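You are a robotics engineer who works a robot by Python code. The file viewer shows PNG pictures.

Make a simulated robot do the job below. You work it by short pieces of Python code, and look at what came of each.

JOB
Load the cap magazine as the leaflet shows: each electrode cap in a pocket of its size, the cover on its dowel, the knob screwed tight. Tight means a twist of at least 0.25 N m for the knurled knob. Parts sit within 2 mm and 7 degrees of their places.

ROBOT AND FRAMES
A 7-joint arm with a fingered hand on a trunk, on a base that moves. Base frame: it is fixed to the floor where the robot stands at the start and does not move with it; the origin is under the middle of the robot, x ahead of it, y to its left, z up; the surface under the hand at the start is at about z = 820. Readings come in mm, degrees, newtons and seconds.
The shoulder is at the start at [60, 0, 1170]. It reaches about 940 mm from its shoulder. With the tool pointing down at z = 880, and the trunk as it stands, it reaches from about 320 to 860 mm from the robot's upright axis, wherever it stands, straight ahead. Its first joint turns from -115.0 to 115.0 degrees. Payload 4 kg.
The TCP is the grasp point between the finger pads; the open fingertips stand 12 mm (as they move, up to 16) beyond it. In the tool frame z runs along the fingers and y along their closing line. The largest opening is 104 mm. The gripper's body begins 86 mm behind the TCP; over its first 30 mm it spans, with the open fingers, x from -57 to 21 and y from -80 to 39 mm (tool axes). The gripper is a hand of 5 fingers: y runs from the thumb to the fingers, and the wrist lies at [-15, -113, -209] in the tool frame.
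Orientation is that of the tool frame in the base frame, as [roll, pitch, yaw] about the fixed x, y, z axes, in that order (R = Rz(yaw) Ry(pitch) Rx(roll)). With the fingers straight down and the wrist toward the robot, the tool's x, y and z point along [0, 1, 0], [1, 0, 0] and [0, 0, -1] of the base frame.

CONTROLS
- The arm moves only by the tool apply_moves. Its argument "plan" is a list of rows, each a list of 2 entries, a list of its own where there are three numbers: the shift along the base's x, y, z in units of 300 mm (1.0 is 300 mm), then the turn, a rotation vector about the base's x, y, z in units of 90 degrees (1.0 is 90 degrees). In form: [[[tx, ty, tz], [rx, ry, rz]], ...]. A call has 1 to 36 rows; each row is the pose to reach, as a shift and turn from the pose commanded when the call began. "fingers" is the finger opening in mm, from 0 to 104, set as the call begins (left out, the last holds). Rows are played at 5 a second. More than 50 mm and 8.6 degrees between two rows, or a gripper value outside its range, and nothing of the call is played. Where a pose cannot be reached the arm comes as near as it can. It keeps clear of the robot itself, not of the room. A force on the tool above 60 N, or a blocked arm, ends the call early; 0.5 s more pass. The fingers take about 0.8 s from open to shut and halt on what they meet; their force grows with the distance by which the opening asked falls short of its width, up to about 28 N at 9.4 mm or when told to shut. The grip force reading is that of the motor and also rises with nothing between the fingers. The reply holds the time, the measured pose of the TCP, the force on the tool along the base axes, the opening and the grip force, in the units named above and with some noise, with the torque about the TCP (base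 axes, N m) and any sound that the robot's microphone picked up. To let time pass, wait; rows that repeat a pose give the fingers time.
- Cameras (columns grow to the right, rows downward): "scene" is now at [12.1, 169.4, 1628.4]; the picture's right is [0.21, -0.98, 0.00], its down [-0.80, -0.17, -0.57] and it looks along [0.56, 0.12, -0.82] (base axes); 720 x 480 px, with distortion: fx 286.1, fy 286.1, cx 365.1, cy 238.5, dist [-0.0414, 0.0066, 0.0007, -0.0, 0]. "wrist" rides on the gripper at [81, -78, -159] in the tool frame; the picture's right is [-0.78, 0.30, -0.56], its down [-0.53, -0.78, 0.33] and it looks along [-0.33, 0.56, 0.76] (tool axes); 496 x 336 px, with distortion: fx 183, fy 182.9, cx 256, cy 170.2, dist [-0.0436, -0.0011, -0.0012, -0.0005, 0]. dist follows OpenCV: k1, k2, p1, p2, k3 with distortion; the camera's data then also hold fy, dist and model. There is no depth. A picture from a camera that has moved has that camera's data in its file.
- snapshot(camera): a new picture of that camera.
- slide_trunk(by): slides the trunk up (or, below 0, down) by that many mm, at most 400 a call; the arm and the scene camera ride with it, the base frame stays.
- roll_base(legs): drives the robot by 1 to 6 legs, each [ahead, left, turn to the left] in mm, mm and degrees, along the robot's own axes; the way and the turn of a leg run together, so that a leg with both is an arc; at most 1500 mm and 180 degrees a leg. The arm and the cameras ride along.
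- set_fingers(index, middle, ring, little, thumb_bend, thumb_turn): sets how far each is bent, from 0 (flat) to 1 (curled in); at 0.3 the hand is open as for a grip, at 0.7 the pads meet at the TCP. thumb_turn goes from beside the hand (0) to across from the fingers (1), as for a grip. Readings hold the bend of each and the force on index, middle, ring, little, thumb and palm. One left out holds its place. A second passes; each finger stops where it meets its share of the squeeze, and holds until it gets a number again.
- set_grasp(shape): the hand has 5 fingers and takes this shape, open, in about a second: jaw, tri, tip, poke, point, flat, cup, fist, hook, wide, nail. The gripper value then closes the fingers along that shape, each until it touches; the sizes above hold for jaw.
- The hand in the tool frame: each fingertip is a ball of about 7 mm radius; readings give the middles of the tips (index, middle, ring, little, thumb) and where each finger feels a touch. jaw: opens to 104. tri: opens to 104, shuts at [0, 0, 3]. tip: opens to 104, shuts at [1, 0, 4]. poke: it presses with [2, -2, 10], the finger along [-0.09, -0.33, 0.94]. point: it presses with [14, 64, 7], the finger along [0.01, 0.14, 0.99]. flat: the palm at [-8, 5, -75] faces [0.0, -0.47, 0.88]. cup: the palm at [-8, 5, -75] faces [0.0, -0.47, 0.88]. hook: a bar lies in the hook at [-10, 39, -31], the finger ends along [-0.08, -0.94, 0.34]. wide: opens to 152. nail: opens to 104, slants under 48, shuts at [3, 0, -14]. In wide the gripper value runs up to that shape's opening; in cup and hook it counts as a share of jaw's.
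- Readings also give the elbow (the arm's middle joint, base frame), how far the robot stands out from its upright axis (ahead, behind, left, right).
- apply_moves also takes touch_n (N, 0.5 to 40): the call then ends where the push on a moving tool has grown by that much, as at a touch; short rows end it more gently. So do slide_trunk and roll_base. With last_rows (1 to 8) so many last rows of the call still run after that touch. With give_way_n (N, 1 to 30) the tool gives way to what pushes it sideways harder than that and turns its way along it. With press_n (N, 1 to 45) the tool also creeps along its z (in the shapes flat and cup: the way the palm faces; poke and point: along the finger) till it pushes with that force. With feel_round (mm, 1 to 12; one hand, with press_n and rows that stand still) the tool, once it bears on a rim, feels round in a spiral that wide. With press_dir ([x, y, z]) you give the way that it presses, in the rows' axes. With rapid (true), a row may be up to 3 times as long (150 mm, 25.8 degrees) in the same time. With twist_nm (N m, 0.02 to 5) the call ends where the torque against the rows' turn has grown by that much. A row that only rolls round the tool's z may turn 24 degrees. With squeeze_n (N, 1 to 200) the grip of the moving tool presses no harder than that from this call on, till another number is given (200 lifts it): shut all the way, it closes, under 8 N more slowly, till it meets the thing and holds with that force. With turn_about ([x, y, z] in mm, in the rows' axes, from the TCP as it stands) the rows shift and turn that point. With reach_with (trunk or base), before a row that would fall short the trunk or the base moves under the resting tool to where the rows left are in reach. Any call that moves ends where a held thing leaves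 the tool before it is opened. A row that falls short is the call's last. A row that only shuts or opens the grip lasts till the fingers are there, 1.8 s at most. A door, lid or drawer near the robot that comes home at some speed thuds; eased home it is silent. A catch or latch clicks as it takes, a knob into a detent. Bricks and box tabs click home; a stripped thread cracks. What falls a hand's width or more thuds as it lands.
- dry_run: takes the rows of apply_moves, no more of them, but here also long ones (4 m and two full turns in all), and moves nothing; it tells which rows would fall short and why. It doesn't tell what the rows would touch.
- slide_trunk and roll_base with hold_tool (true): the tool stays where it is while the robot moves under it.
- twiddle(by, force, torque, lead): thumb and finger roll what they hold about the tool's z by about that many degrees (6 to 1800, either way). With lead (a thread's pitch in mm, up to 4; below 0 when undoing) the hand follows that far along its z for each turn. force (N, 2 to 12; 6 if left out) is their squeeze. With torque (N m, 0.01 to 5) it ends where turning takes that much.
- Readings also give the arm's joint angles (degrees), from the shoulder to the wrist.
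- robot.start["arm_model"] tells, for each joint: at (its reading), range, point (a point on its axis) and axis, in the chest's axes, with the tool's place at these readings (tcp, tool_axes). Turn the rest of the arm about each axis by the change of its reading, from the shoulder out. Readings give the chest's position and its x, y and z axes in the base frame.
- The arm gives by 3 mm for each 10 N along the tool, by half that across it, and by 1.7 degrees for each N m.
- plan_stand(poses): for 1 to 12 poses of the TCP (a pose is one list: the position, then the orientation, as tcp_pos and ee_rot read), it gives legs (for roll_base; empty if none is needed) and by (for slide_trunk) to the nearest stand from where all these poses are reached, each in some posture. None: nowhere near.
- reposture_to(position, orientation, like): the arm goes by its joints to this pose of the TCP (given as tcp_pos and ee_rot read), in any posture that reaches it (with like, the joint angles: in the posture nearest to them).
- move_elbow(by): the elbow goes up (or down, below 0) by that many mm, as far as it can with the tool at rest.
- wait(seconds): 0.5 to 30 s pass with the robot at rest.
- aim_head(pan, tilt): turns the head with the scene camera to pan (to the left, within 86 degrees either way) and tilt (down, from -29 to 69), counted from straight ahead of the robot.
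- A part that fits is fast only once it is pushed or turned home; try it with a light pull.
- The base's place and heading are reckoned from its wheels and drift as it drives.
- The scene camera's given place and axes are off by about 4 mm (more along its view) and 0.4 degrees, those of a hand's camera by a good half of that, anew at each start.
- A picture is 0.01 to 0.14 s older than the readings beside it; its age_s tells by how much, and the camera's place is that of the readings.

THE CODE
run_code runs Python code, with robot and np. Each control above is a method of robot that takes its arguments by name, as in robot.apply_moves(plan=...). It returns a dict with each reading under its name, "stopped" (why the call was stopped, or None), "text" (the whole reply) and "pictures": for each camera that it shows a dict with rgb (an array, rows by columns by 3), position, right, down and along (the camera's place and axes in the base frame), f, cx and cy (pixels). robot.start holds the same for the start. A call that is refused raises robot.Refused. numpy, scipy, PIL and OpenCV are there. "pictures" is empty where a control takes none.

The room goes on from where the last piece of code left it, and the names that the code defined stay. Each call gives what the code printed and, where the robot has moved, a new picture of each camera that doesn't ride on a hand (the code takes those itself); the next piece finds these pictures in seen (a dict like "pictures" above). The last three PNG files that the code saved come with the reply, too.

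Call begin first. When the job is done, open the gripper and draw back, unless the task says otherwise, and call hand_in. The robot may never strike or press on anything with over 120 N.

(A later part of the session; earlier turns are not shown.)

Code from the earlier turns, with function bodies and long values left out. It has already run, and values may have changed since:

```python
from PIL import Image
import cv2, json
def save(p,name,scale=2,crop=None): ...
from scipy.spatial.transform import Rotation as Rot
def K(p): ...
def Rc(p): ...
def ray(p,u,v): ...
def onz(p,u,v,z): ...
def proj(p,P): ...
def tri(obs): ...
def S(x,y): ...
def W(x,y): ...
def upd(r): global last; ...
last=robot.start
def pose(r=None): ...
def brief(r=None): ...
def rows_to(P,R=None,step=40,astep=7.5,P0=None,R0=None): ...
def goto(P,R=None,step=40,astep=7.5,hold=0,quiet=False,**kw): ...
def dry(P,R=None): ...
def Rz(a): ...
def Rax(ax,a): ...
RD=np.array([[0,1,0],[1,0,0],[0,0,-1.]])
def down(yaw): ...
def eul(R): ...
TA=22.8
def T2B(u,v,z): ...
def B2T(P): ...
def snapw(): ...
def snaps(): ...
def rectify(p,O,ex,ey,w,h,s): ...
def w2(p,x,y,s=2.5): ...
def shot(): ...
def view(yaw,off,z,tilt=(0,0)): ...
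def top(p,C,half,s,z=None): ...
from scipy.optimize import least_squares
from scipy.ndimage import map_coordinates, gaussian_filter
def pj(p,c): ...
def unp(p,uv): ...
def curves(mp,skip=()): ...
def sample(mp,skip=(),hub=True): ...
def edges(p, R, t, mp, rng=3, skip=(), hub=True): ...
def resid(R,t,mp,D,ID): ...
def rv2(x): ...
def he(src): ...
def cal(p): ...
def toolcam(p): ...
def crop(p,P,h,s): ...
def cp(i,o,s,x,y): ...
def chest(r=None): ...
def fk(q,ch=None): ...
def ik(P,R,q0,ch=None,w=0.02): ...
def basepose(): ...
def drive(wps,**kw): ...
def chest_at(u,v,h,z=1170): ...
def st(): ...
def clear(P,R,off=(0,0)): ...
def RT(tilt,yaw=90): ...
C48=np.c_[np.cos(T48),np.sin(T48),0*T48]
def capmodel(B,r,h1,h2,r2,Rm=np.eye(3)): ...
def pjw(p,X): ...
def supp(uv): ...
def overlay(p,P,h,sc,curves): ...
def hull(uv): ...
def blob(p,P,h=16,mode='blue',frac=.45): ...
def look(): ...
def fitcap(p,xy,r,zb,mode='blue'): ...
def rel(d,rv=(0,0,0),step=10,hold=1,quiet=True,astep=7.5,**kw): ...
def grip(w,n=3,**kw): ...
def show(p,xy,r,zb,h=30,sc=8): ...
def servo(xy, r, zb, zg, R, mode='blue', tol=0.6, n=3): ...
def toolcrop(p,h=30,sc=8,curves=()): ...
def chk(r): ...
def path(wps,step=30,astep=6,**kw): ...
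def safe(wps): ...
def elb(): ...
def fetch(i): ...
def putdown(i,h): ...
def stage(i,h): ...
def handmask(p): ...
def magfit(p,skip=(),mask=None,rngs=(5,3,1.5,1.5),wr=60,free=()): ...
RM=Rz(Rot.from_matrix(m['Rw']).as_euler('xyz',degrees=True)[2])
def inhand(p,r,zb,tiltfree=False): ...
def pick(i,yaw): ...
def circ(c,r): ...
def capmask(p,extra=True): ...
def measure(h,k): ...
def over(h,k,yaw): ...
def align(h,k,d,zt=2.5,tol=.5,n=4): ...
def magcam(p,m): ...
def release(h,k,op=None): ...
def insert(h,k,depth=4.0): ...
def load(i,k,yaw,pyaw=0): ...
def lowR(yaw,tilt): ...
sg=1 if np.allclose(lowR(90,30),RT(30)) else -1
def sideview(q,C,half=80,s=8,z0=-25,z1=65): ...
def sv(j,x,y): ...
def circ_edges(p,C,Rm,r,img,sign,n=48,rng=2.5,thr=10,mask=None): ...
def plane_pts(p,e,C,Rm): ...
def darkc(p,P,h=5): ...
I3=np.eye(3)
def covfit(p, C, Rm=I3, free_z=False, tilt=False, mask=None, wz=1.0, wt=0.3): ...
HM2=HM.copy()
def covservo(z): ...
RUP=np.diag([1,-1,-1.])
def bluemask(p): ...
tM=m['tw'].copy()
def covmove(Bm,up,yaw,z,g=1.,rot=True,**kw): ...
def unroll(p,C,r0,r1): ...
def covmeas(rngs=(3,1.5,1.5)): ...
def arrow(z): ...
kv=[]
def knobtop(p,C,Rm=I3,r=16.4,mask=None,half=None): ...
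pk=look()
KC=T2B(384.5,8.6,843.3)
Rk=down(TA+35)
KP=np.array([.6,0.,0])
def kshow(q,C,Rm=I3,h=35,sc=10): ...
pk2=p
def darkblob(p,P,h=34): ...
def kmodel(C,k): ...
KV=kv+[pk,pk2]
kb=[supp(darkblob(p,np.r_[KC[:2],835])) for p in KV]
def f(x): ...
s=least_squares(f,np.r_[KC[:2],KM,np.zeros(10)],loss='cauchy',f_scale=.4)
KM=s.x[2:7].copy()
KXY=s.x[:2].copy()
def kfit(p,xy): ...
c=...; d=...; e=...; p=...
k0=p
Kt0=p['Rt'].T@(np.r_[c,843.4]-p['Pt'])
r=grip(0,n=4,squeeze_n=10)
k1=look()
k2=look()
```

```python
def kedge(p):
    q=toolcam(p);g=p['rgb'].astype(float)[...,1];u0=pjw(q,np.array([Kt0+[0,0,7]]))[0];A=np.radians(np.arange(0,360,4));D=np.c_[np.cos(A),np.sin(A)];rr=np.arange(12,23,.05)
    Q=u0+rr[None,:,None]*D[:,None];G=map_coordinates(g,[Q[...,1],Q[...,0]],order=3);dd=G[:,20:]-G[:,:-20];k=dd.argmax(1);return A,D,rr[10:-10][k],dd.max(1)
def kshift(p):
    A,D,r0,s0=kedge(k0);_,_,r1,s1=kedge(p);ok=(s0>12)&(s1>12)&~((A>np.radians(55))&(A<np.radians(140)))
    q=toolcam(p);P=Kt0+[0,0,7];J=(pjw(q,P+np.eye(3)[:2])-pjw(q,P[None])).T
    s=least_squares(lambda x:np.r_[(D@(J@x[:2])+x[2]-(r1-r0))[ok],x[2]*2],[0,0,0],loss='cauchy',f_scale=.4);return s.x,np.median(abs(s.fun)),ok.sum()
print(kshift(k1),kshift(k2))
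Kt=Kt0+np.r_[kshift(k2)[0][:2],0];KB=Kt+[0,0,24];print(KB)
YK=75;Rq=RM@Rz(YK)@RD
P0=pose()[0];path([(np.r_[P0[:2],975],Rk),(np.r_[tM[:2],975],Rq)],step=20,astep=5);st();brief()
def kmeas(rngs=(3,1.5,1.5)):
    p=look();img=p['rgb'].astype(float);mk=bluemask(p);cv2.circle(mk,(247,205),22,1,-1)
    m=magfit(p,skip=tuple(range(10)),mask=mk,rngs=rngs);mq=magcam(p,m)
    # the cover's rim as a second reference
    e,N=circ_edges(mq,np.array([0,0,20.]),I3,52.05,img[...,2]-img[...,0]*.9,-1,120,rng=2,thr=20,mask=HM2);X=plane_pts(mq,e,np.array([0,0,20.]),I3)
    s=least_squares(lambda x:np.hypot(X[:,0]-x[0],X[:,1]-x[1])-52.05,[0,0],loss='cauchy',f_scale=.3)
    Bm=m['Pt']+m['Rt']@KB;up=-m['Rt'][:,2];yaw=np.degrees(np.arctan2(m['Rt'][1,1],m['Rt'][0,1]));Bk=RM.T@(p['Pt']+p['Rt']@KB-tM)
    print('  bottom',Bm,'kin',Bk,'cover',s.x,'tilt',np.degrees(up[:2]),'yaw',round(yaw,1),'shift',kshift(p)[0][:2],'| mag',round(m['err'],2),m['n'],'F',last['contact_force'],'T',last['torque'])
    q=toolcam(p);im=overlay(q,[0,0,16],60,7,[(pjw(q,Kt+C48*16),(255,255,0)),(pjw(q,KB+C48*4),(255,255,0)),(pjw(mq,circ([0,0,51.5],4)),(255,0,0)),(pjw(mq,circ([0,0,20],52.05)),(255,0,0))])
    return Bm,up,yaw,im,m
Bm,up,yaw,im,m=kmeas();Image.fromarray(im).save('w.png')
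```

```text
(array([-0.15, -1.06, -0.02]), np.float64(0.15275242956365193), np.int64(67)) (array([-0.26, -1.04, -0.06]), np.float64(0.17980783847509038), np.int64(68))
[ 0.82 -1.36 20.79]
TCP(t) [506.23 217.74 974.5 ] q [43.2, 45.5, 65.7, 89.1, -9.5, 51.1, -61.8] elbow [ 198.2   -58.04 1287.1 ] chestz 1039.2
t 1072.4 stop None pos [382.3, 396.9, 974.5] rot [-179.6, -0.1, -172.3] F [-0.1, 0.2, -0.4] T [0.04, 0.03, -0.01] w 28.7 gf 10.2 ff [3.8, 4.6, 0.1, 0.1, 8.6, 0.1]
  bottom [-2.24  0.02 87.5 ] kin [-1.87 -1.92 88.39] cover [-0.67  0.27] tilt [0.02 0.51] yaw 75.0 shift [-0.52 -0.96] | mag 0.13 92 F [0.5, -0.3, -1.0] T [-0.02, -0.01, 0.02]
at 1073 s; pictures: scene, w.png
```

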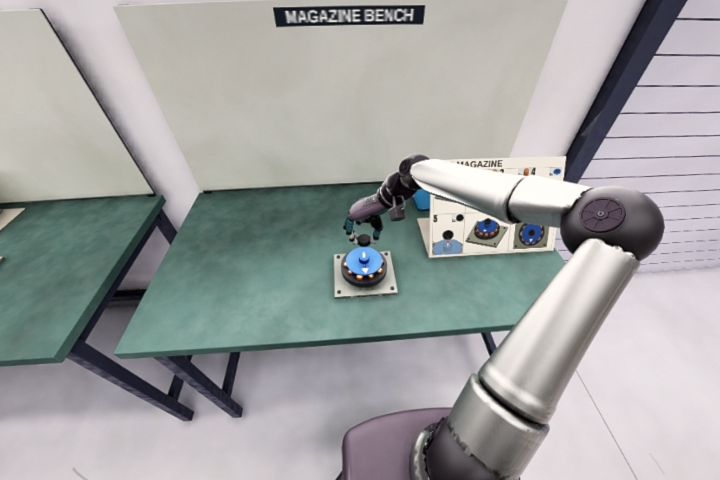

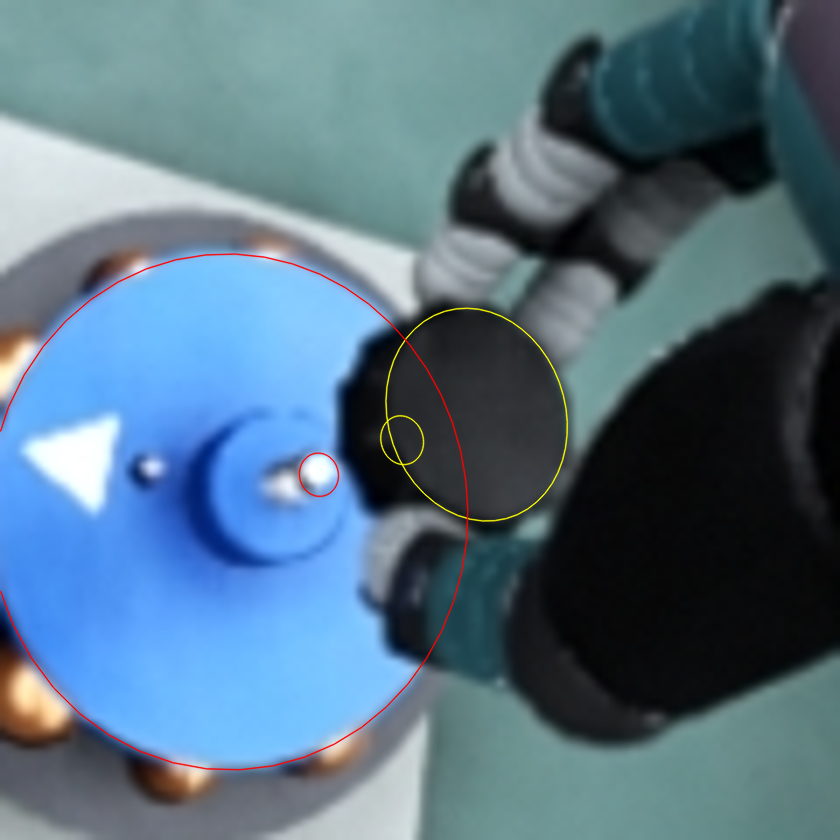

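```python
def kmove(Bm,up,z,g=1.,rot=False,**kw):
    rv=np.r_[np.degrees(np.cross(up,[0,0,1]))[:2],0] if rot else np.zeros(3)
    return rel(RM@np.r_[(np.array([-.2,.1])-Bm[:2])*g,z-Bm[2]],RM@rv,turn_about=[0,0,-21.],hold=2,**kw)
kmove(Bm,up,58,rot=True,step=6);Bm,up,yaw,im,m=kmeas()
for k in range(4):
    if np.linalg.norm(Bm[:2]-[-.2,.1])<.4 and Bm[2]<56: break
    kmove(Bm,up,54.5,g=.7,step=2);Bm,up,yaw,im,m=kmeas()
r=rel([0,0,-18],step=.6,touch_n=3);Bm,up,yaw,im,m=kmeas();Image.fromarray(im).save('w.png');print(r['text'])
```

```text
bottom [ 0.02  0.88 58.15] kin [ 0.89 -0.43 58.51] cover [-0.67  0.05] tilt [ 0.02 -0.12] yaw 74.9 shift [-0.14 -1.18] | mag 0.15 82 F [0.3, -0.3, -0.3] T [-0.03, 0.01, 0.0]
  bottom [ 0.06  0.21 54.56] kin [-0.03  0.23 55.36] cover [-0.6  -0.16] tilt [ 0.06 -0.21] yaw 74.9 shift [-0.34 -1.29] | mag 0.13 81 F [0.0, 0.1, 0.0] T [0.01, 0.05, -0.02]
t 1081.3 stop stopped in row 21: the force on the tool changed by as much as was asked; the commanded pose now lies on the row's line, as far along as the tool got pos [382.6, 399.3, 929.7] rot [179.9, -0.3, -172.3] F [-3.4, -2.2, -1.4] T [-0.01, 0.01, -0.01] w 28.5 gf 10.4 ff [5.2, 3.3, 0.1, 0.0, 9.5, 0.0]
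  bottom [-0.63  0.7  42.51] kin [-0.39 -0.22 42.68] cover [-0.5   0.13] tilt [ 0.35 -0.13] yaw 75.1 shift [ 0.5  -1.87] | mag 0.13 80 F [-4.1, -1.8, -1.8] T [0.0, 0.03, -0.02]
time_s: 1081.3
tcp_pos: [382.6, 399.3, 929.7]
ee_rot: [179.9, -0.3, -172.3]
contact_force: [-3.4, -2.2, -1.4]
torque: [-0.01, 0.01, -0.01]
grip_width: 28.5
gripper_force: 10.4
shape: tri
bend: [0.59, 0.6, 1.0, 1.0, 0.58, 1.0]
finger forces: [5.2, 3.3, 0.1, 0.0, 9.5, 0.0]
fingertips: [[9.0, 19.8, 3.9], [-9.7, 19.6, 3.9], [-25.6, -3.6, -66.3], [-36.9, -4.9, -69.7], [0.0, -23.7, 2.8]]
touch: [[6.5, 15.8, 3.7], [-6.6, 15.0, 3.9], -, -, [0.9, -19.0, 2.9]]
joint angles: [41.8, 49.7, 62.9, 91.2, -11.2, 46.2, -63.4]
elbow: [220.4, 23.8, 1261.9]
joints allow a turn about the tool's z of: [250.0, -130.0]
trunk travel left (down, up): [-619.0, 371.0]
robot x, y, heading: [-90.4, 87.2, 23.7]
stands out: [623.0, 276.0, 276.0, 276.0]
chest position: [-84.4, 83.4, 1038.9]
chest axes: [[0.9178, 0.3971, -0.0012], [-0.3971, 0.9178, -0.0001], [0.0011, 0.0006, 1.0]]
head pan, tilt: [-5.1, 45.1]
stopped in row 21: the force on the tool changed by as much as was asked; the commanded pose now lies on the row's line, as far along as the tool got
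at 1082 s; pictures: scene, w.png
```

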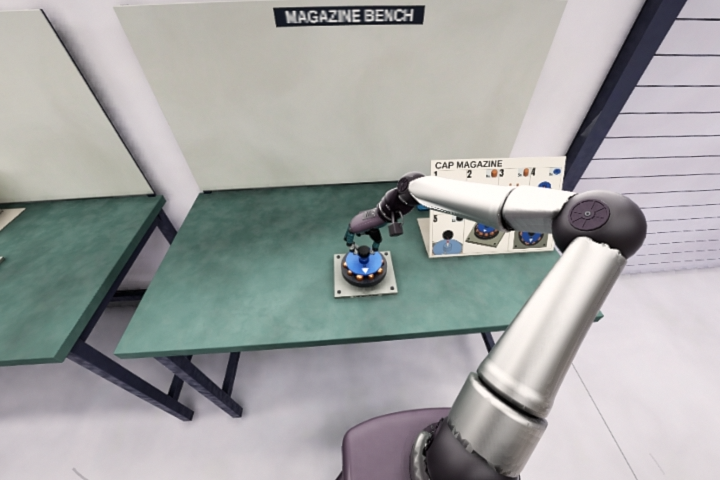

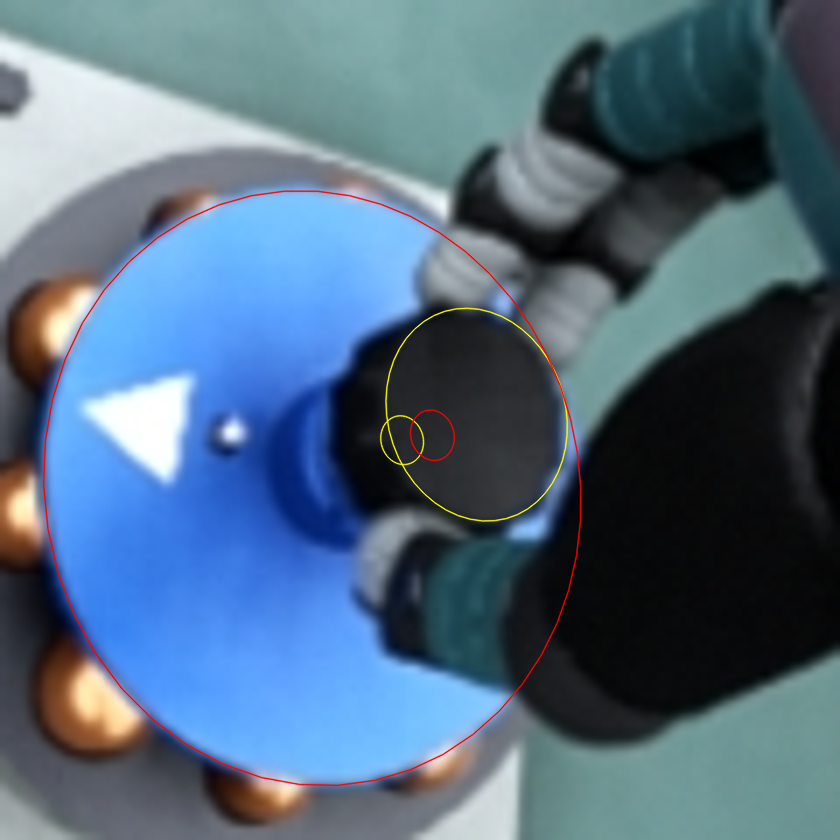

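```python
def mf():
    r=upd(robot.wait(seconds=1.0));return np.array(r['mean force'])
F=mf();print(F)
rel([F[0]*.2,F[1]*.2,0],hold=2);print(mf())
r=rel([0,0,-6],step=.4,touch_n=4);Bm,up,yaw,im,m=kmeas();Image.fromarray(im).save('w.png');print(mf());print(r['text'].split('head pan')[1])
```

```text
[-3.8  -2.42 -0.95]
[-2.7  -1.73 -1.88]
t 1086.7 stop stopped in row 8: the force on the tool changed by as much as was asked; the commanded pose now lies on the row's line, as far along as the tool got pos [382.4, 399.3, 929.4] rot [179.9, -0.2, -172.4] F [-1.4, -1.3, 0.6] T [-0.02, 0.01, 0.03] w 28.5 gf 9.9 ff [5.0, 4.2, 0.0, 0.0, 9.8, 0.0]
  bottom [-0.67  0.77 42.01] kin [-0.36 -0.14 42.32] cover [-0.51  0.1 ] tilt [ 0.17 -0.11] yaw 75.0 shift [ 0.45 -1.73] | mag 0.12 80 F [-1.9, -2.1, 1.1] T [-0.01, 0.01, 0.03]
[-2.27 -2.39  1.26]
, tilt: [-5.1, 45.1]
stopped in row 8: the force on the tool changed by as much as was asked; the commanded pose now lies on the row's line, as far along as the tool got
at 1088 s; pictures: scene, w.png
```

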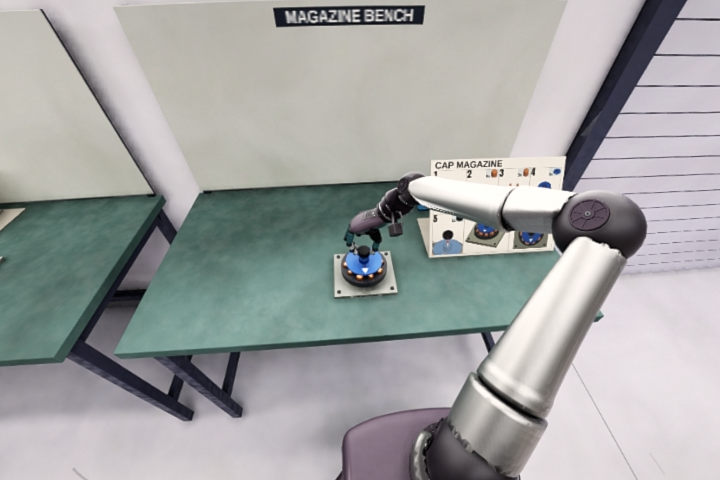

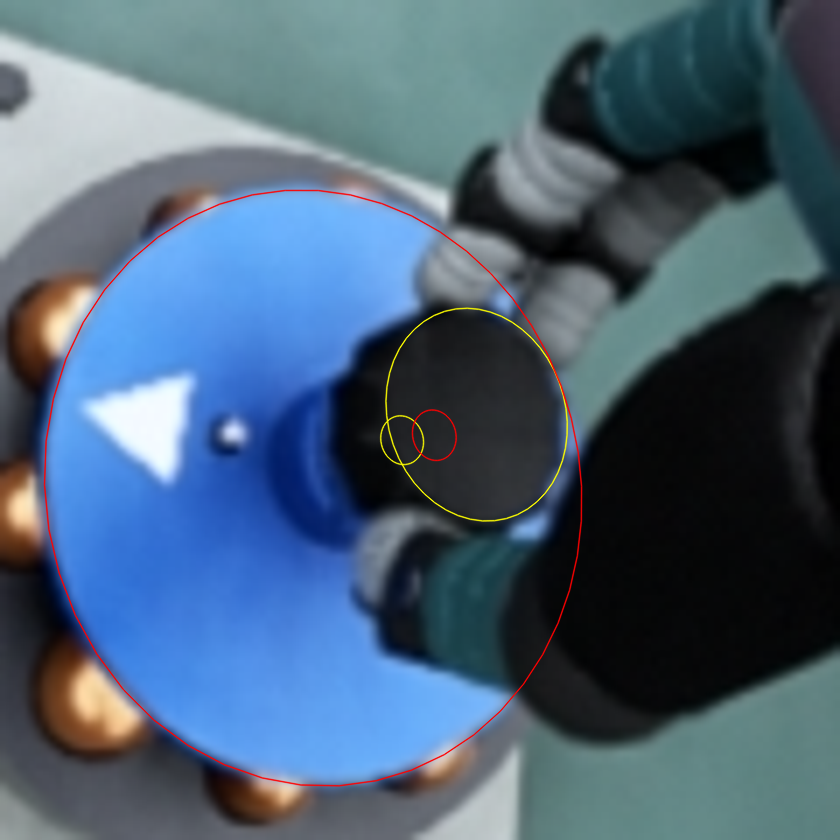

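```python
rel([-.5,-.5,0],hold=2)
def turn(a,astep=6,ax=None,**kw):
    ax=np.array([.8,-1.5,0]) if ax is None else ax
    n=int(np.ceil(abs(a)/astep));rows=[[[0,0,0],[0,0,a*(i+1)/n/90]] for i in range(n)];rows.append(rows[-1])
    r=upd(robot.apply_moves(plan=rows,turn_about=list(pose()[1]@ax),**kw));brief();print(r['text'].split('head pan')[1].split('\n',1)[-1],r['joint angles']);return r
for k in range(2):
    r=turn(-70,press_n=3,twist_nm=.3);Bm,up,yaw,im,m=kmeas()
    if r['stopped']: break
Image.fromarray(im).save('w.png')
```

```text
t 1092.1 stop None pos [383.6, 398.4, 928.9] rot [179.7, -0.3, 118.2] F [-1.1, 0.0, 3.8] T [0.03, 0.01, 0.03] w 28.3 gf 10.3 ff [5.2, 4.6, 0.1, 0.0, 10.0, 0.0]
, tilt: [-5.1, 45.1] [-13.3, 20.8, -2.4, 109.9, -14.0, 12.4, 19.4]
  bottom [ 0.21  0.68 41.62] kin [ 0.13 -0.3  41.95] cover [0.04 0.3 ] tilt [-0.29 -0.31] yaw 5.3 shift [ 0.14 -1.33] | mag 0.12 79 F [-1.2, 1.8, 3.7] T [-0.02, 0.03, 0.07]
t 1095.9 stop None pos [382.3, 397.3, 928.5] rot [179.7, -0.3, 47.7] F [0.9, 3.1, 3.1] T [0.01, -0.02, 0.03] w 29.2 gf 9.6 ff [5.2, 3.5, 0.1, 0.0, 9.8, 0.0]
, tilt: [-5.1, 45.1] [-56.7, 40.5, -46.4, 92.2, -11.2, 53.6, 91.2]
  bottom [ 0.75 -0.3  41.47] kin [-0.44 -0.34 41.06] cover [1.04 0.15] tilt [-0.08  0.14] yaw -65.0 shift [ 0.96 -1.59] | mag 0.1 79 F [0.3, 2.3, 3.1] T [0.0, 0.02, 0.0]
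at 1097 s; pictures: scene, w.png
```

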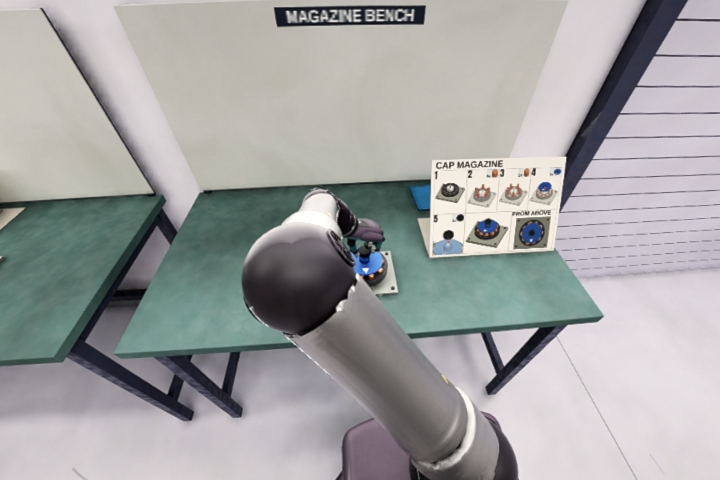

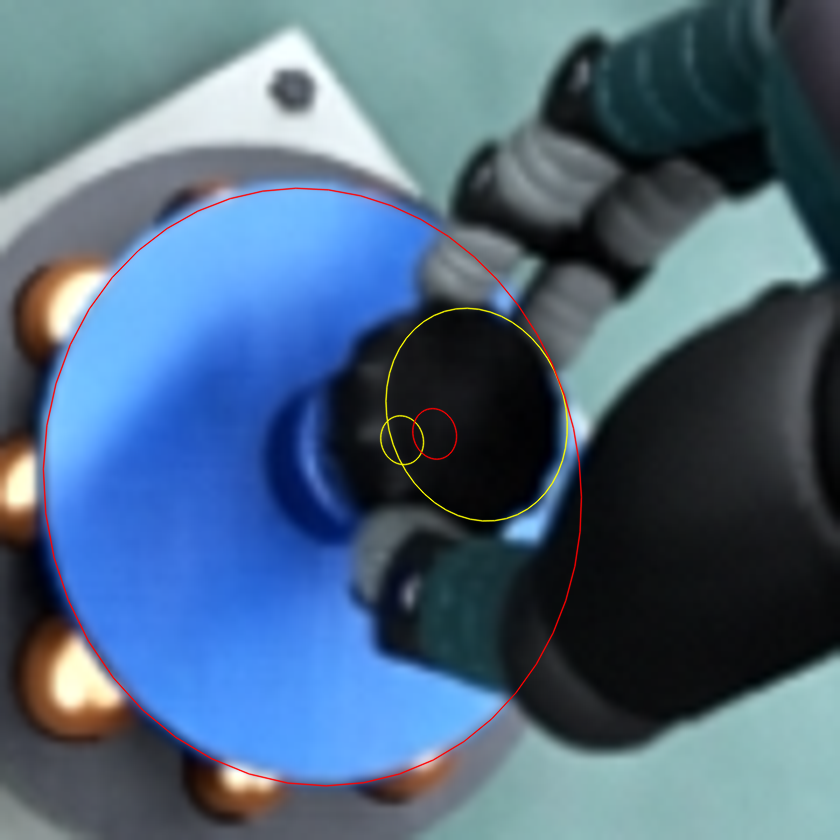

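```python
r=rel([0,0,4],step=.4,touch_n=7);print(mf());Bm,up,yaw,im,m=kmeas()
```

```text
[-0.29  2.58 -2.79]
  bottom [ 0.48 -0.19 42.36] kin [-0.47 -1.59 42.28] cover [0.73 0.14] tilt [-0.11  0.11] yaw -64.9 shift [ 1.2  -2.13] | mag 0.1 79 F [-1.7, 3.4, -3.0] T [-0.01, 0.0, 0.01]
at 1101 s; pictures: scene
```

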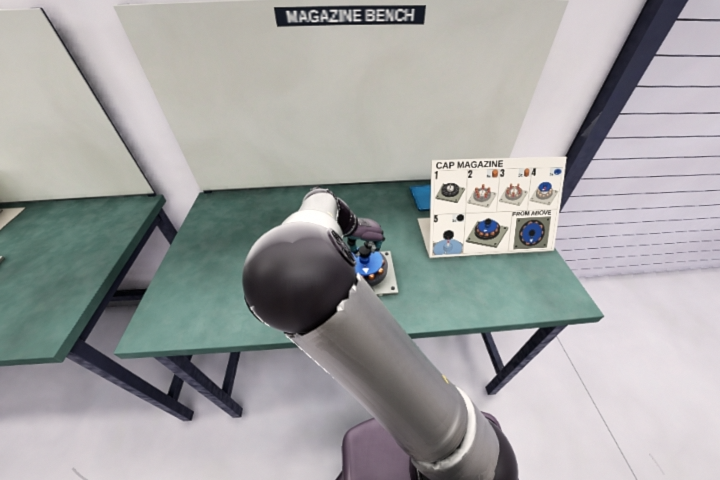

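```python
rel([0,0,-2.2],hold=2);print(mf())
tot=140.
def toolm():
    p=look();mk=bluemask(p);cv2.circle(mk,(247,205),22,1,-1);m=magfit(p,skip=tuple(range(10)),mask=mk,rngs=(3,1.5,1.5))
    Bm=m['Pt']+m['Rt']@KB;Bk=RM.T@(p['Pt']+p['Rt']@KB-tM);return p,m,Bm*.65+Bk*.35,np.degrees(np.arctan2(m['Rt'][1,1],m['Rt'][0,1]))
def knobz(p,m):
    mq=magcam(p,m);best=[]
    global KM
    K0=KM.copy();zs=Bz;KM=K0-819.4+zs;KM[2:4]=K0[2:4]
    try:
        b=supp(darkblob(mq,np.array([0,0,zs+15.6])))
        s=least_squares(lambda x:np.r_[supp(pjw(mq,kmodel(x,KM)))-b,(x[:2])*3],[0,0,0.],loss='cauchy',f_scale=.3)
    finally: KM=K0
    return zs+s.x[2]
Bz=41.5
def stroke(ang=135,y0=70,sq=10,tw=.3,astep=6):
    global tot,Bz
    grip(52,n=3)
    p,m,Bm,yaw=toolm();turn_=y0-yaw
    n=int(np.ceil(abs(turn_)/7.5));rows=[[[0,0,0],[0,0,turn_*(i+1)/n/90]] for i in range(n)];rows.append(rows[-1])
    chk(upd(robot.apply_moves(plan=rows,turn_about=list(pose()[1]@np.array([.8,-1.4,0])))))
    p,m,Bm,yaw=toolm();kz=knobz(p,m);up=-m['Rt'][:,2]
    rv=np.r_[np.degrees(np.cross(up,[0,0,1]))[:2],0]
    rel(RM@np.r_[-Bm[:2]*.8,(kz*.5+Bz*.5)-Bm[2]],RM@rv if np.linalg.norm(rv)>.5 else (0,0,0),hold=2)
    r=grip(0,n=4,squeeze_n=sq);F=mf();print('total',round(tot),'knob bottom by sight',round(kz,2),'off',Bm,'grip F',F,last['finger forces'])
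    if np.linalg.norm(F[:2])>3: rel([F[0]*.25,F[1]*.25,0],hold=2)
    y1=last['ee_rot'][2];r=turn(-ang,astep=astep,press_n=3,twist_nm=tw);da=(y1-last['ee_rot'][2])%360;da=da-360 if da>300 else da;tot+=da;Bz=max(35.5,(kz*.5+Bz*.5)-da/360*1.25)
    return r,p
for k in range(3):
    r,p=stroke()
    if r['stopped']: break
Image.fromarray(toolcrop(p,60,6)).save('w.png')
```

```text
[ 1.46  2.03 -0.35]
total 140 knob bottom by sight 39.37 off [-0.44  0.26 41.94] grip F [ 0.46 -0.16  0.16] [4.8, 5.8, 0.0, 0.0, 10.4, 0.0]
t 1120.0 stop None pos [384.2, 395.8, 925.9] rot [179.4, -0.2, 48.2] F [-0.9, 2.2, 2.2] T [0.0, 0.01, 0.08] w 29.8 gf 10.1 ff [5.9, 5.0, 0.0, 0.1, 11.4, 0.0]
, tilt: [-5.1, 45.1] [-60.8, 43.9, -53.4, 92.5, -4.3, 52.5, 86.0]
total 275 knob bottom by sight 41.88 off [-0.36 -0.62 37.77] grip F [-0.1  -0.93 -0.26] [4.5, 3.7, 0.1, 0.1, 9.3, 0.0]
t 1137.6 stop None pos [384.0, 395.6, 926.4] rot [179.6, -0.1, 47.9] F [-3.3, -1.7, 2.9] T [-0.04, 0.04, 0.04] w 28.9 gf 9.9 ff [4.8, 4.6, 0.0, 0.0, 10.6, 0.0]
, tilt: [-5.1, 45.1] [-59.0, 42.7, -50.5, 92.2, -7.0, 53.1, 88.0]
total 410 knob bottom by sight 38.31 off [ 0.46 -0.49 39.04] grip F [ 0.27 -1.59  0.06] [4.2, 3.8, 0.1, 0.0, 9.8, 0.1]
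t 1156.4 stop None pos [383.5, 395.9, 924.4] rot [179.9, 0.1, 47.7] F [-2.3, 0.4, 4.4] T [0.02, 0.0, 0.07] w 28.8 gf 10.0 ff [5.2, 4.3, 0.1, 0.0, 10.1, 0.1]
, tilt: [-5.1, 45.1] [-59.9, 43.8, -52.4, 92.0, -4.4, 53.2, 86.4]
at 1156 s; pictures: scene, w.png
```

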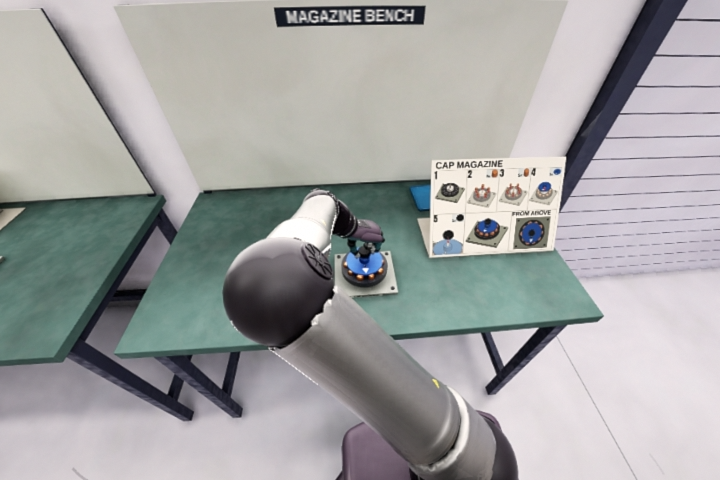

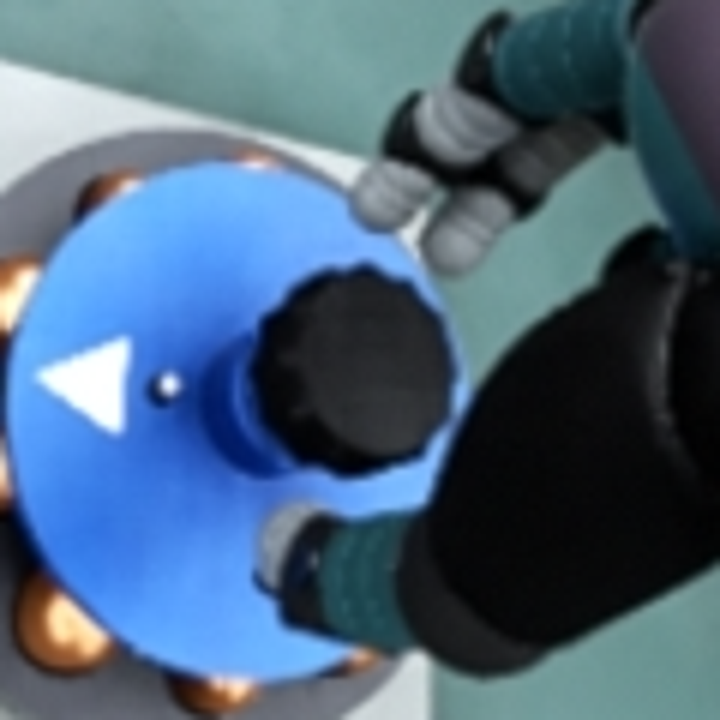

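```python
def knobz(p,m): return max(35.5,42-tot/360*1.4)
for k in range(6):
    r,p=stroke()
    if r['stopped']: break
Image.fromarray(toolcrop(p,60,6)).save('w.png');print(tot)
```

```text
total 544 knob bottom by sight 39.88 off [ 0.74 -0.08 37.19] grip F [ 0.33 -1.2  -0.13] [3.5, 4.2, 0.1, 0.1, 8.9, 0.0]
t 1174.7 stop None pos [383.0, 395.7, 926.5] rot [179.7, -0.4, 48.0] F [-0.5, -0.1, 3.6] T [-0.02, -0.06, 0.04] w 29.6 gf 10.1 ff [3.9, 4.1, 0.1, 0.0, 8.7, 0.1]
, tilt: [-5.1, 45.1] [-60.6, 43.8, -53.1, 92.6, -4.1, 52.4, 86.0]
total 679 knob bottom by sight 39.36 off [ 0.01  0.11 37.56] grip F [ 0.05  0.51 -0.18] [3.3, 4.3, 0.0, 0.0, 6.7, 0.0]
t 1192.0 stop None pos [383.1, 395.1, 924.7] rot [179.8, -0.2, 47.6] F [-2.0, -0.1, 4.0] T [-0.01, 0.01, 0.03] w 27.8 gf 10.4 ff [5.4, 4.7, 0.0, 0.0, 9.9, 0.1]
, tilt: [-5.1, 45.1] [-61.4, 45.0, -55.0, 92.3, -1.8, 52.7, 84.7]
total 814 knob bottom by sight 38.83 off [ 0.17 -0.3  35.17] grip F [ 0.43 -1.26  0.12] [3.8, 4.6, 0.1, 0.0, 9.1, 0.1]
t 1210.0 stop None pos [383.6, 395.9, 923.9] rot [179.7, -0.4, 48.1] F [-0.9, -1.3, 2.4] T [-0.01, -0.02, 0.08] w 29.7 gf 10.2 ff [4.2, 5.6, 0.0, 0.0, 10.4, 0.1]
, tilt: [-5.1, 45.1] [-61.4, 44.7, -54.7, 92.7, -2.4, 52.1, 84.9]
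total 949 knob bottom by sight 38.31 off [ 0.71  0.52 34.96] grip F [-0.03  0.07 -0.04] [3.7, 3.2, 0.0, 0.0, 6.9, 0.0]
t 1227.8 stop None pos [383.0, 397.1, 922.7] rot [179.4, -0.2, 47.7] F [-1.6, -0.1, 2.1] T [0.03, 0.02, 0.01] w 29.3 gf 9.9 ff [5.4, 4.2, 0.0, 0.0, 10.0, 0.0]
, tilt: [-5.1, 45.1] [-61.5, 45.2, -54.8, 92.4, -2.1, 52.6, 85.1]
total 1084 knob bottom by sight 37.79 off [-0.4  -0.64 34.26] grip F [-0.13 -0.1   0.48] [4.8, 4.3, 0.0, 0.1, 9.0, 0.0]
t 1245.5 stop None pos [383.0, 396.5, 924.9] rot [-180.0, -0.1, 47.8] F [0.0, 2.5, 2.3] T [0.01, 0.02, 0.02] w 29.6 gf 9.8 ff [4.6, 4.6, 0.1, 0.1, 10.0, 0.0]
, tilt: [-5.1, 45.1] [-60.7, 44.3, -53.7, 92.3, -3.0, 52.7, 85.3]
total 1219 knob bottom by sight 37.26 off [-1.12 -0.49 35.77] grip F [-1.42 -1.09  0.06] [4.9, 3.2, 0.0, 0.0, 9.7, 0.1]
t 1262.7 stop None pos [384.4, 396.8, 923.0] rot [179.8, -0.4, 48.2] F [-1.4, -1.6, 2.0] T [0.02, 0.01, 0.04] w 28.6 gf 10.0 ff [6.2, 4.9, 0.0, 0.0, 10.4, 0.0]
, tilt: [-5.1, 45.1] [-61.7, 45.4, -55.3, 92.5, -1.2, 52.1, 84.1]
1353.8
at 1263 s; pictures: scene, w.png
```

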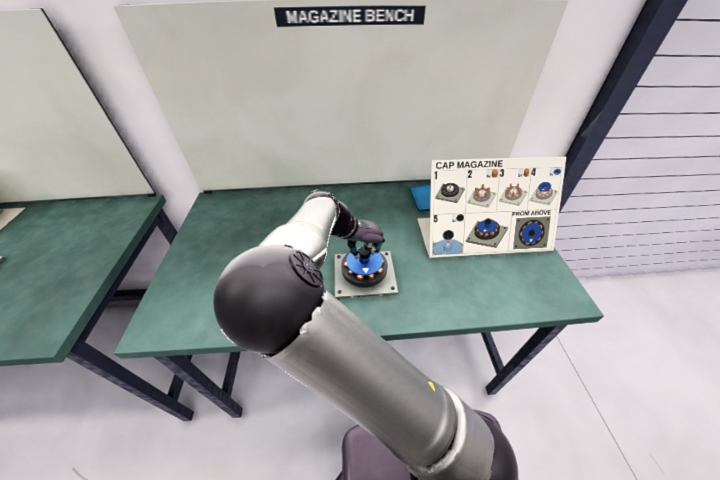

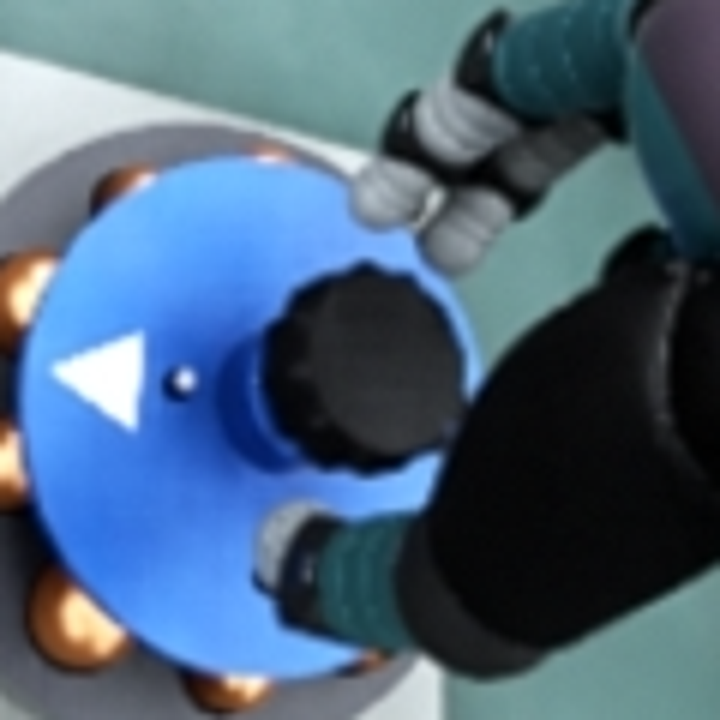

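```python
def sidecheck(tilt=72):
    grip(56,n=3);chk(rel([0,0,40],step=8))
    path([(tM+T2B(0,0,115),down(TA))],step=20)
    path([(tM+T2B(35,35,112),lowR(55,sg*tilt))]);st();p=look();m=magfit(p,skip=tuple(range(10)),mask=bluemask(p),rngs=(2,1.5,1.5));q=magcam(p,m);print(q['position'],m['err'],m['n'])
    im,fw,bw=sideview(q,[0,0,35.5],half=60,s=10,z0=-35,z1=40)
    for z in(35.5,40,45,50,55,60,65): 
        y=int(fw(np.array([[0,0,z]]))[0,1]);cv2.line(im,(820,y),(860,y),(255,255,0),1);cv2.putText(im,str(z),(865,y+5),0,.6,(255,255,0),1)
    cv2.polylines(im,[fw(circ([0,0,35.5],10)).astype('i4')],True,(255,255,0),1)
    return im,q
im,q=sidecheck();Image.fromarray(im).save('w.png')
```

```text
TCP(t) [541.13 252.75 977.  ] q [-87.6, 76.8, -86.0, 121.3, -19.4, -34.6, 13.7] elbow [  25.71  453.14 1118.4 ] chestz 1039.8
[-159.53   74.01   85.65] 0.018884149605008584 36
at 1274 s; pictures: scene, w.png
```

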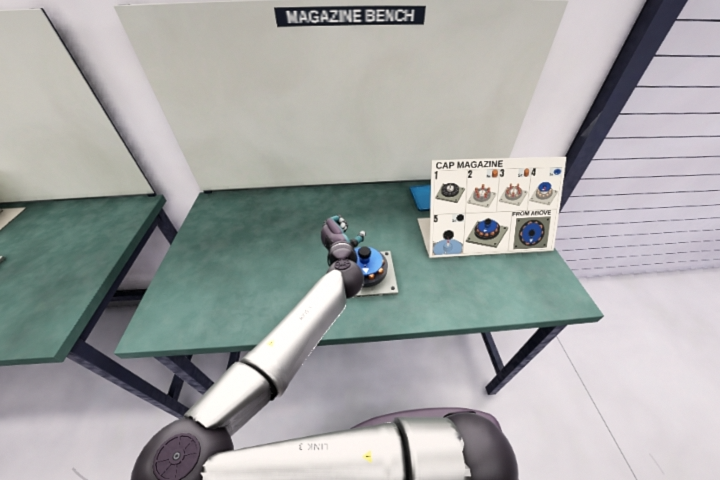

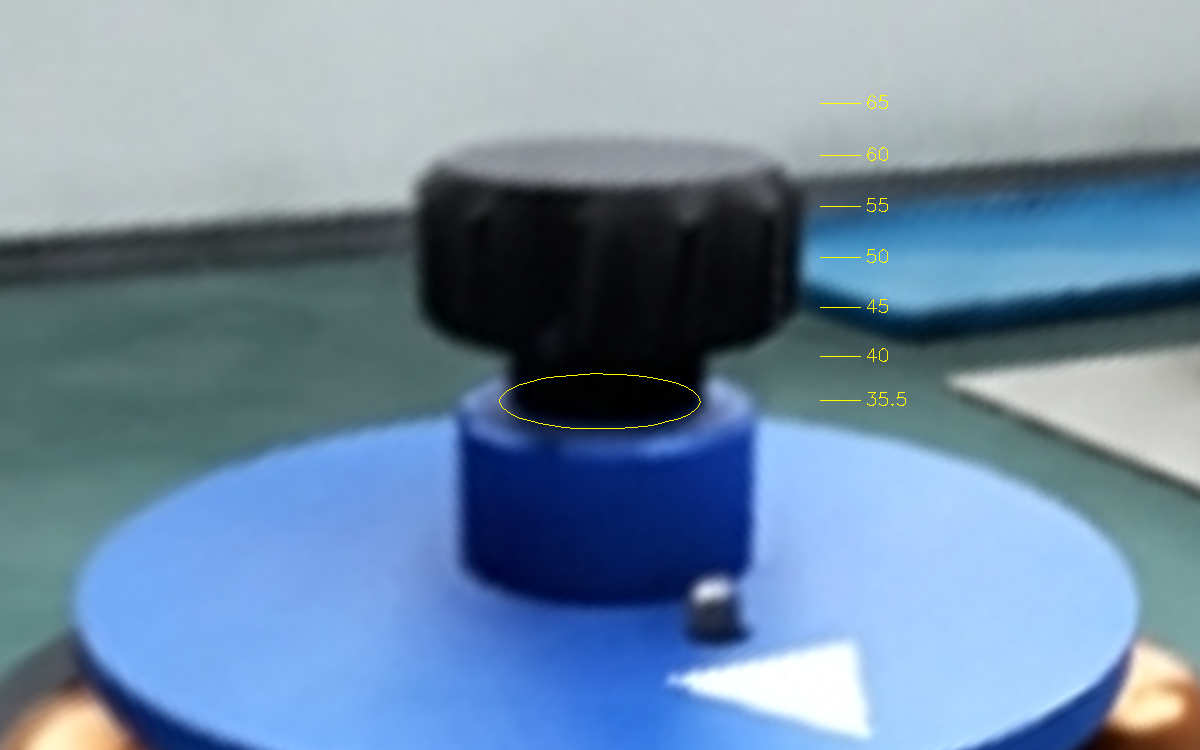

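```python
path([(tM+T2B(0,0,130),down(TA+20))]);st()
upd(robot.reposture_to(position=list(tM+T2B(0,0,130)),orientation=eul(down(TA+40)),like=[20,25,40,100,-20,30,-20]));st()
Rq=RM@Rz(60)@RD
path([(tM+[0,0,80+21]-Rq@np.r_[KB[:2],0],Rq)],step=10)
p,m,Bm,yaw=toolm();print(Bm,yaw);chk(rel(RM@np.r_[-Bm[:2],36.5-Bm[2]],step=5,touch_n=4));Bz=36.3
def knobz(p,m): return 35.8
for k in range(4):
    r,p=stroke(ang=130,sq=18,tw=.3,astep=4)
    if r['stopped']: break
Image.fromarray(toolcrop(p,60,6)).save('w.png');print(tot)
T=[upd(robot.wait(seconds=.5))['torque'] for k in range(6)];print(np.mean(T,0),last['text'])
```

```text
TCP(t) [506.57 218.03 997.4 ] q [8.9, 15.8, 19.1, 104.1, 4.2, 24.7, -14.9] elbow [ 106.63   99.34 1378.8 ] chestz 1038.9
TCP(t) [506.86 218.45 995.1 ] q [37.8, 25.6, 51.5, 100.2, 0.2, 31.3, -34.7] elbow [ 132.84   18.47 1353.7 ] chestz 1038.7
[ 0.86 -0.25 81.04] 59.76294122196256
total 1354 knob bottom by sight 35.8 off [-0.4   1.91 36.23] grip F [-1.09  0.18 -0.14] [8.7, 8.0, 0.0, 0.1, 15.8, 0.1]
t 1297.9 stop None pos [385.0, 397.5, 921.1] rot [179.9, -0.4, 53.1] F [1.7, 3.8, 5.0] T [0.01, -0.01, 0.1] w 27.8 gf 17.9 ff [8.9, 9.2, 0.1, 0.0, 17.9, 0.0]
, tilt: [-5.1, 45.1] [-60.7, 42.7, -52.6, 94.7, -4.8, 47.9, 82.7]
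total 1484 knob bottom by sight 35.8 off [-0.35  0.07 32.25] grip F [0.83 0.61 0.22] [7.3, 5.3, 0.0, 0.0, 12.3, 0.0]
t 1315.6 stop stopped in row 17: the torque grew by the amount asked; the commanded pose is now the measured one pos [384.6, 397.7, 921.1] rot [-179.9, -0.3, 122.3] F [-0.8, 1.0, 0.4] T [0.04, -0.03, 0.27] w 25.7 gf 17.7 ff [11.9, 8.2, 0.0, 0.0, 17.1, 0.0]
stopped in row 17: the torque grew by the amount asked; the commanded pose is now the measured one [-7.4, 21.9, 3.1, 109.8, -6.9, 11.4, 7.3]
1543.8
[ 0.04 -0.03  0.26] time_s: 1318.7
tcp_pos: [384.2, 398.2, 921.2]
ee_rot: [180.0, -0.3, 122.4]
contact_force: [-0.7, 0.7, 0.4]
mean force: [-0.43, 0.85, 0.49]
torque: [0.07, -0.05, 0.27]
grip_width: 25.7
gripper_force: 18.2
shape: tri
bend: [0.61, 0.61, 1.0, 1.0, 0.57, 1.0]
finger forces: [12.6, 9.9, 0.0, 0.0, 17.8, 0.0]
fingertips: [[8.9, 19.0, 4.0], [-7.9, 19.6, 3.5], [-25.1, -5.1, -65.3], [-37.5, -6.4, -69.2], [0.5, -24.2, 3.4]]
touch: [[6.3, 15.2, 3.6], [-7.3, 16.2, 3.9], -, -, [1.3, -19.1, 2.7]]
joint angles: [-7.3, 21.9, 3.2, 109.8, -6.8, 11.3, 7.2]
elbow: [80.9, 171.9, 1362.9]
trunk travel left (down, up): [-619.0, 371.0]
robot x, y, heading: [-90.4, 87.2, 23.7]
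stands out: [617.0, 276.0, 276.0, 276.0]
chest position: [-86.4, 84.3, 1038.5]
chest axes: [[0.9178, 0.3971, -0.0013], [-0.3971, 0.9178, -0.0009], [0.0008, 0.0014, 1.0]]
head pan, tilt: [-5.1, 45.1]
at 1319 s; pictures: scene, w.png
```

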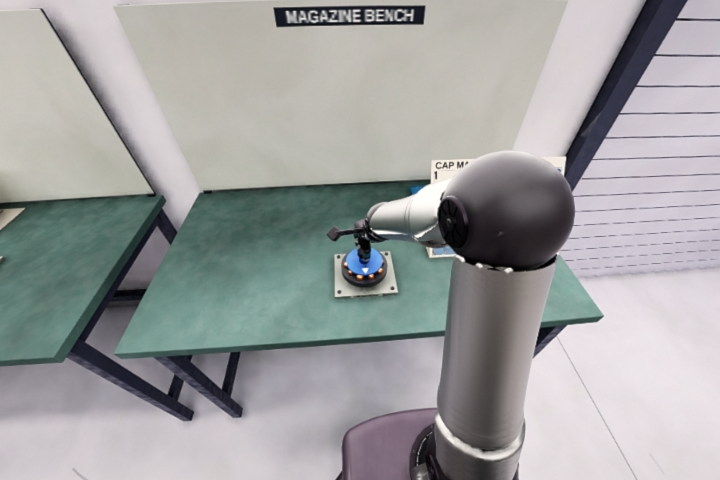

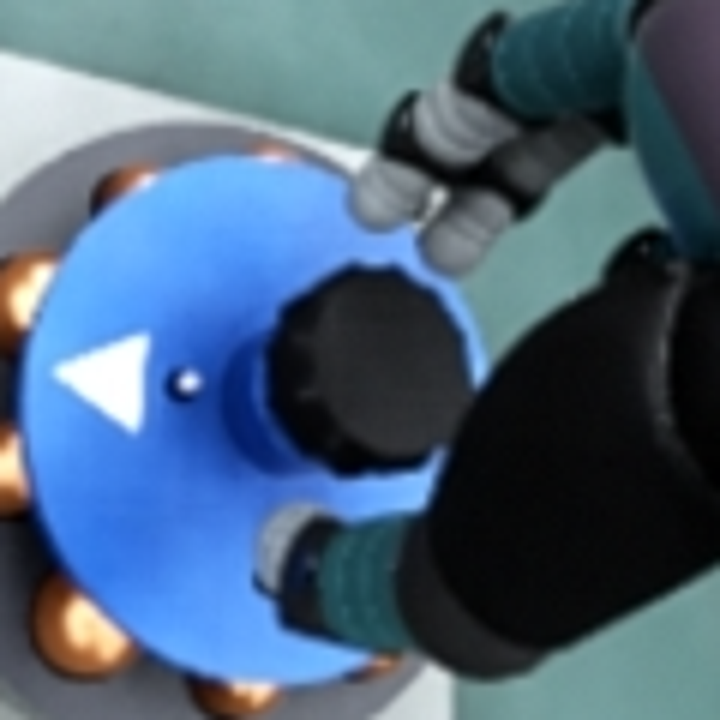

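```python
def mt(n=4):
    T=[upd(robot.wait(seconds=.5))['torque'] for k in range(n)];return np.mean(T,0)
pA=look()
grip(0,n=3,squeeze_n=24);print(mt(),last['finger forces'])
for k in range(12):
    r=upd(robot.apply_moves(plan=[[[0,0,0],[0,0,-1/90]],[[0,0,0],[0,0,-2/90]],[[0,0,0],[0,0,-2/90]]],turn_about=list(pose()[1]@np.array([.8,-1.4,0]))))
    extra=r['text'].split('head pan')[1].split('\n')[1:];snd=[l for l in r['text'].split('\n') if 'sound' in l or 'crack' in l]
    T=mt();print(k,last['ee_rot'][2],T,last['mean force'],last['finger forces'],extra,snd)
    if T[2]>.37 or snd: break
pB=look();Image.fromarray(np.hstack([toolcrop(p,35,8) for p in(pA,pB)])).save('w.png')
```

```text
[ 0.04 -0.03  0.21] [16.0, 13.1, 0.1, 0.1, 22.4, 0.0]
0 120.4 [ 0.06 -0.02  0.28] [-0.84, 3.76, 1.31] [16.4, 12.8, 0.0, 0.0, 22.5, 0.0] [] []
1 118.6 [0.06 0.   0.35] [-1.12, 3.49, 1.61] [16.8, 12.3, 0.0, 0.0, 22.8, 0.0] [] []
2 116.4 [ 0.05 -0.02  0.34] [-0.96, 4.47, 1.4] [17.2, 12.2, 0.0, 0.0, 22.7, 0.0] [] []
3 114.6 [ 0.05 -0.03  0.35] [0.2, 2.54, 1.85] [17.4, 13.1, 0.0, 0.1, 24.0, 0.0] [] []
4 112.6 [ 0.05 -0.    0.37] [-2.52, 2.18, 0.57] [16.7, 11.9, 0.1, 0.1, 24.5, 0.0] [] []
5 110.5 [ 0.03 -0.    0.37] [-0.33, 3.17, -0.3] [17.4, 12.6, 0.0, 0.1, 23.6, 0.0] [] []
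at 1340 s; pictures: scene, w.png
```

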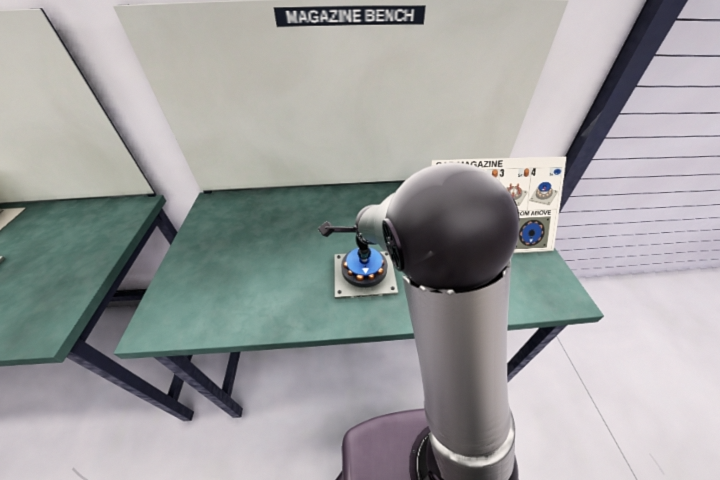

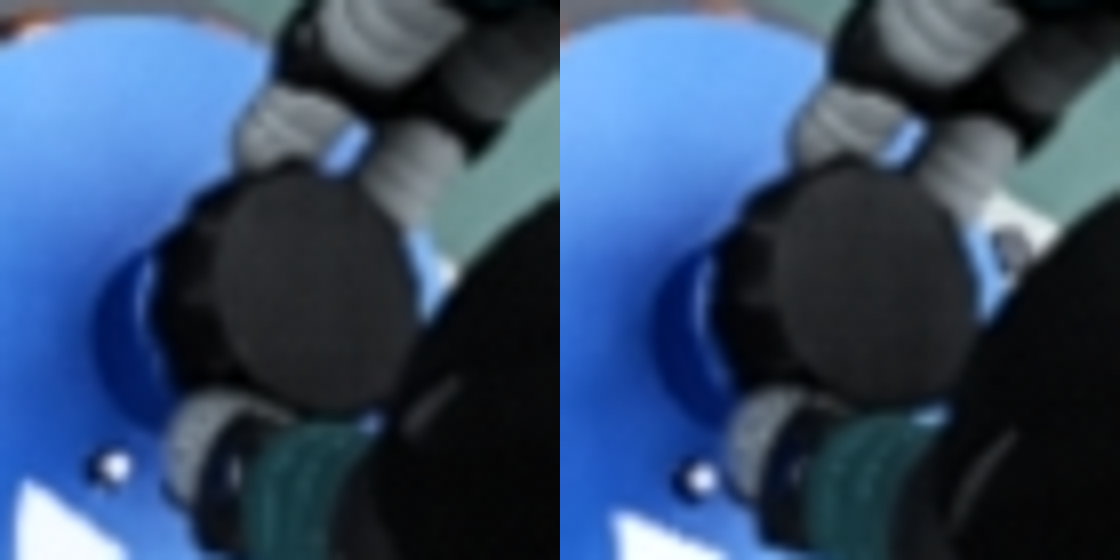

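```python
grip(56,n=4);print('free torque',mt());chk(rel([0,0,45],step=8))
path([(tM+T2B(0,-50,115),down(TA))],step=20);pa=look();mk=bluemask(pa);ma=magfit(pa,skip=tuple(range(10)),mask=mk);qa=magcam(pa,ma);print(B2T(ma['tw']),Rot.from_matrix(ma['Rw']).as_euler('xyz',degrees=True))
Image.fromarray(rectify(qa,np.array([80,80,20.]),np.array([0,-1.,0]),np.array([-1.,0,0]),160,160,5)).save('w1.png')
path([(tM+T2B(0,0,120),down(TA+20))],step=20)
path([(tM+T2B(35,35,112),lowR(55,sg*72))]);st();p=look();m=magfit(p,skip=tuple(range(10)),mask=bluemask(p),rngs=(2,1.5,1.5));q=magcam(p,m)
im,fw,bw=sideview(q,[0,0,20],half=85,s=7.5,z0=-60,z1=55);Image.fromarray(im).save('w.png')
```

```text
free torque [-0.01 -0.01 -0.  ]
[506.66 218.42 865.8 ] [-0.03 -0.18 22.87]
TCP(t) [541.55 254.53 978.1 ] q [-86.8, 68.5, -80.8, 121.0, -11.6, -31.5, -1.1] elbow [  27.06  434.68 1164.1 ] chestz 1039.1
at 1353 s; pictures: scene, w1.png, w.png
```

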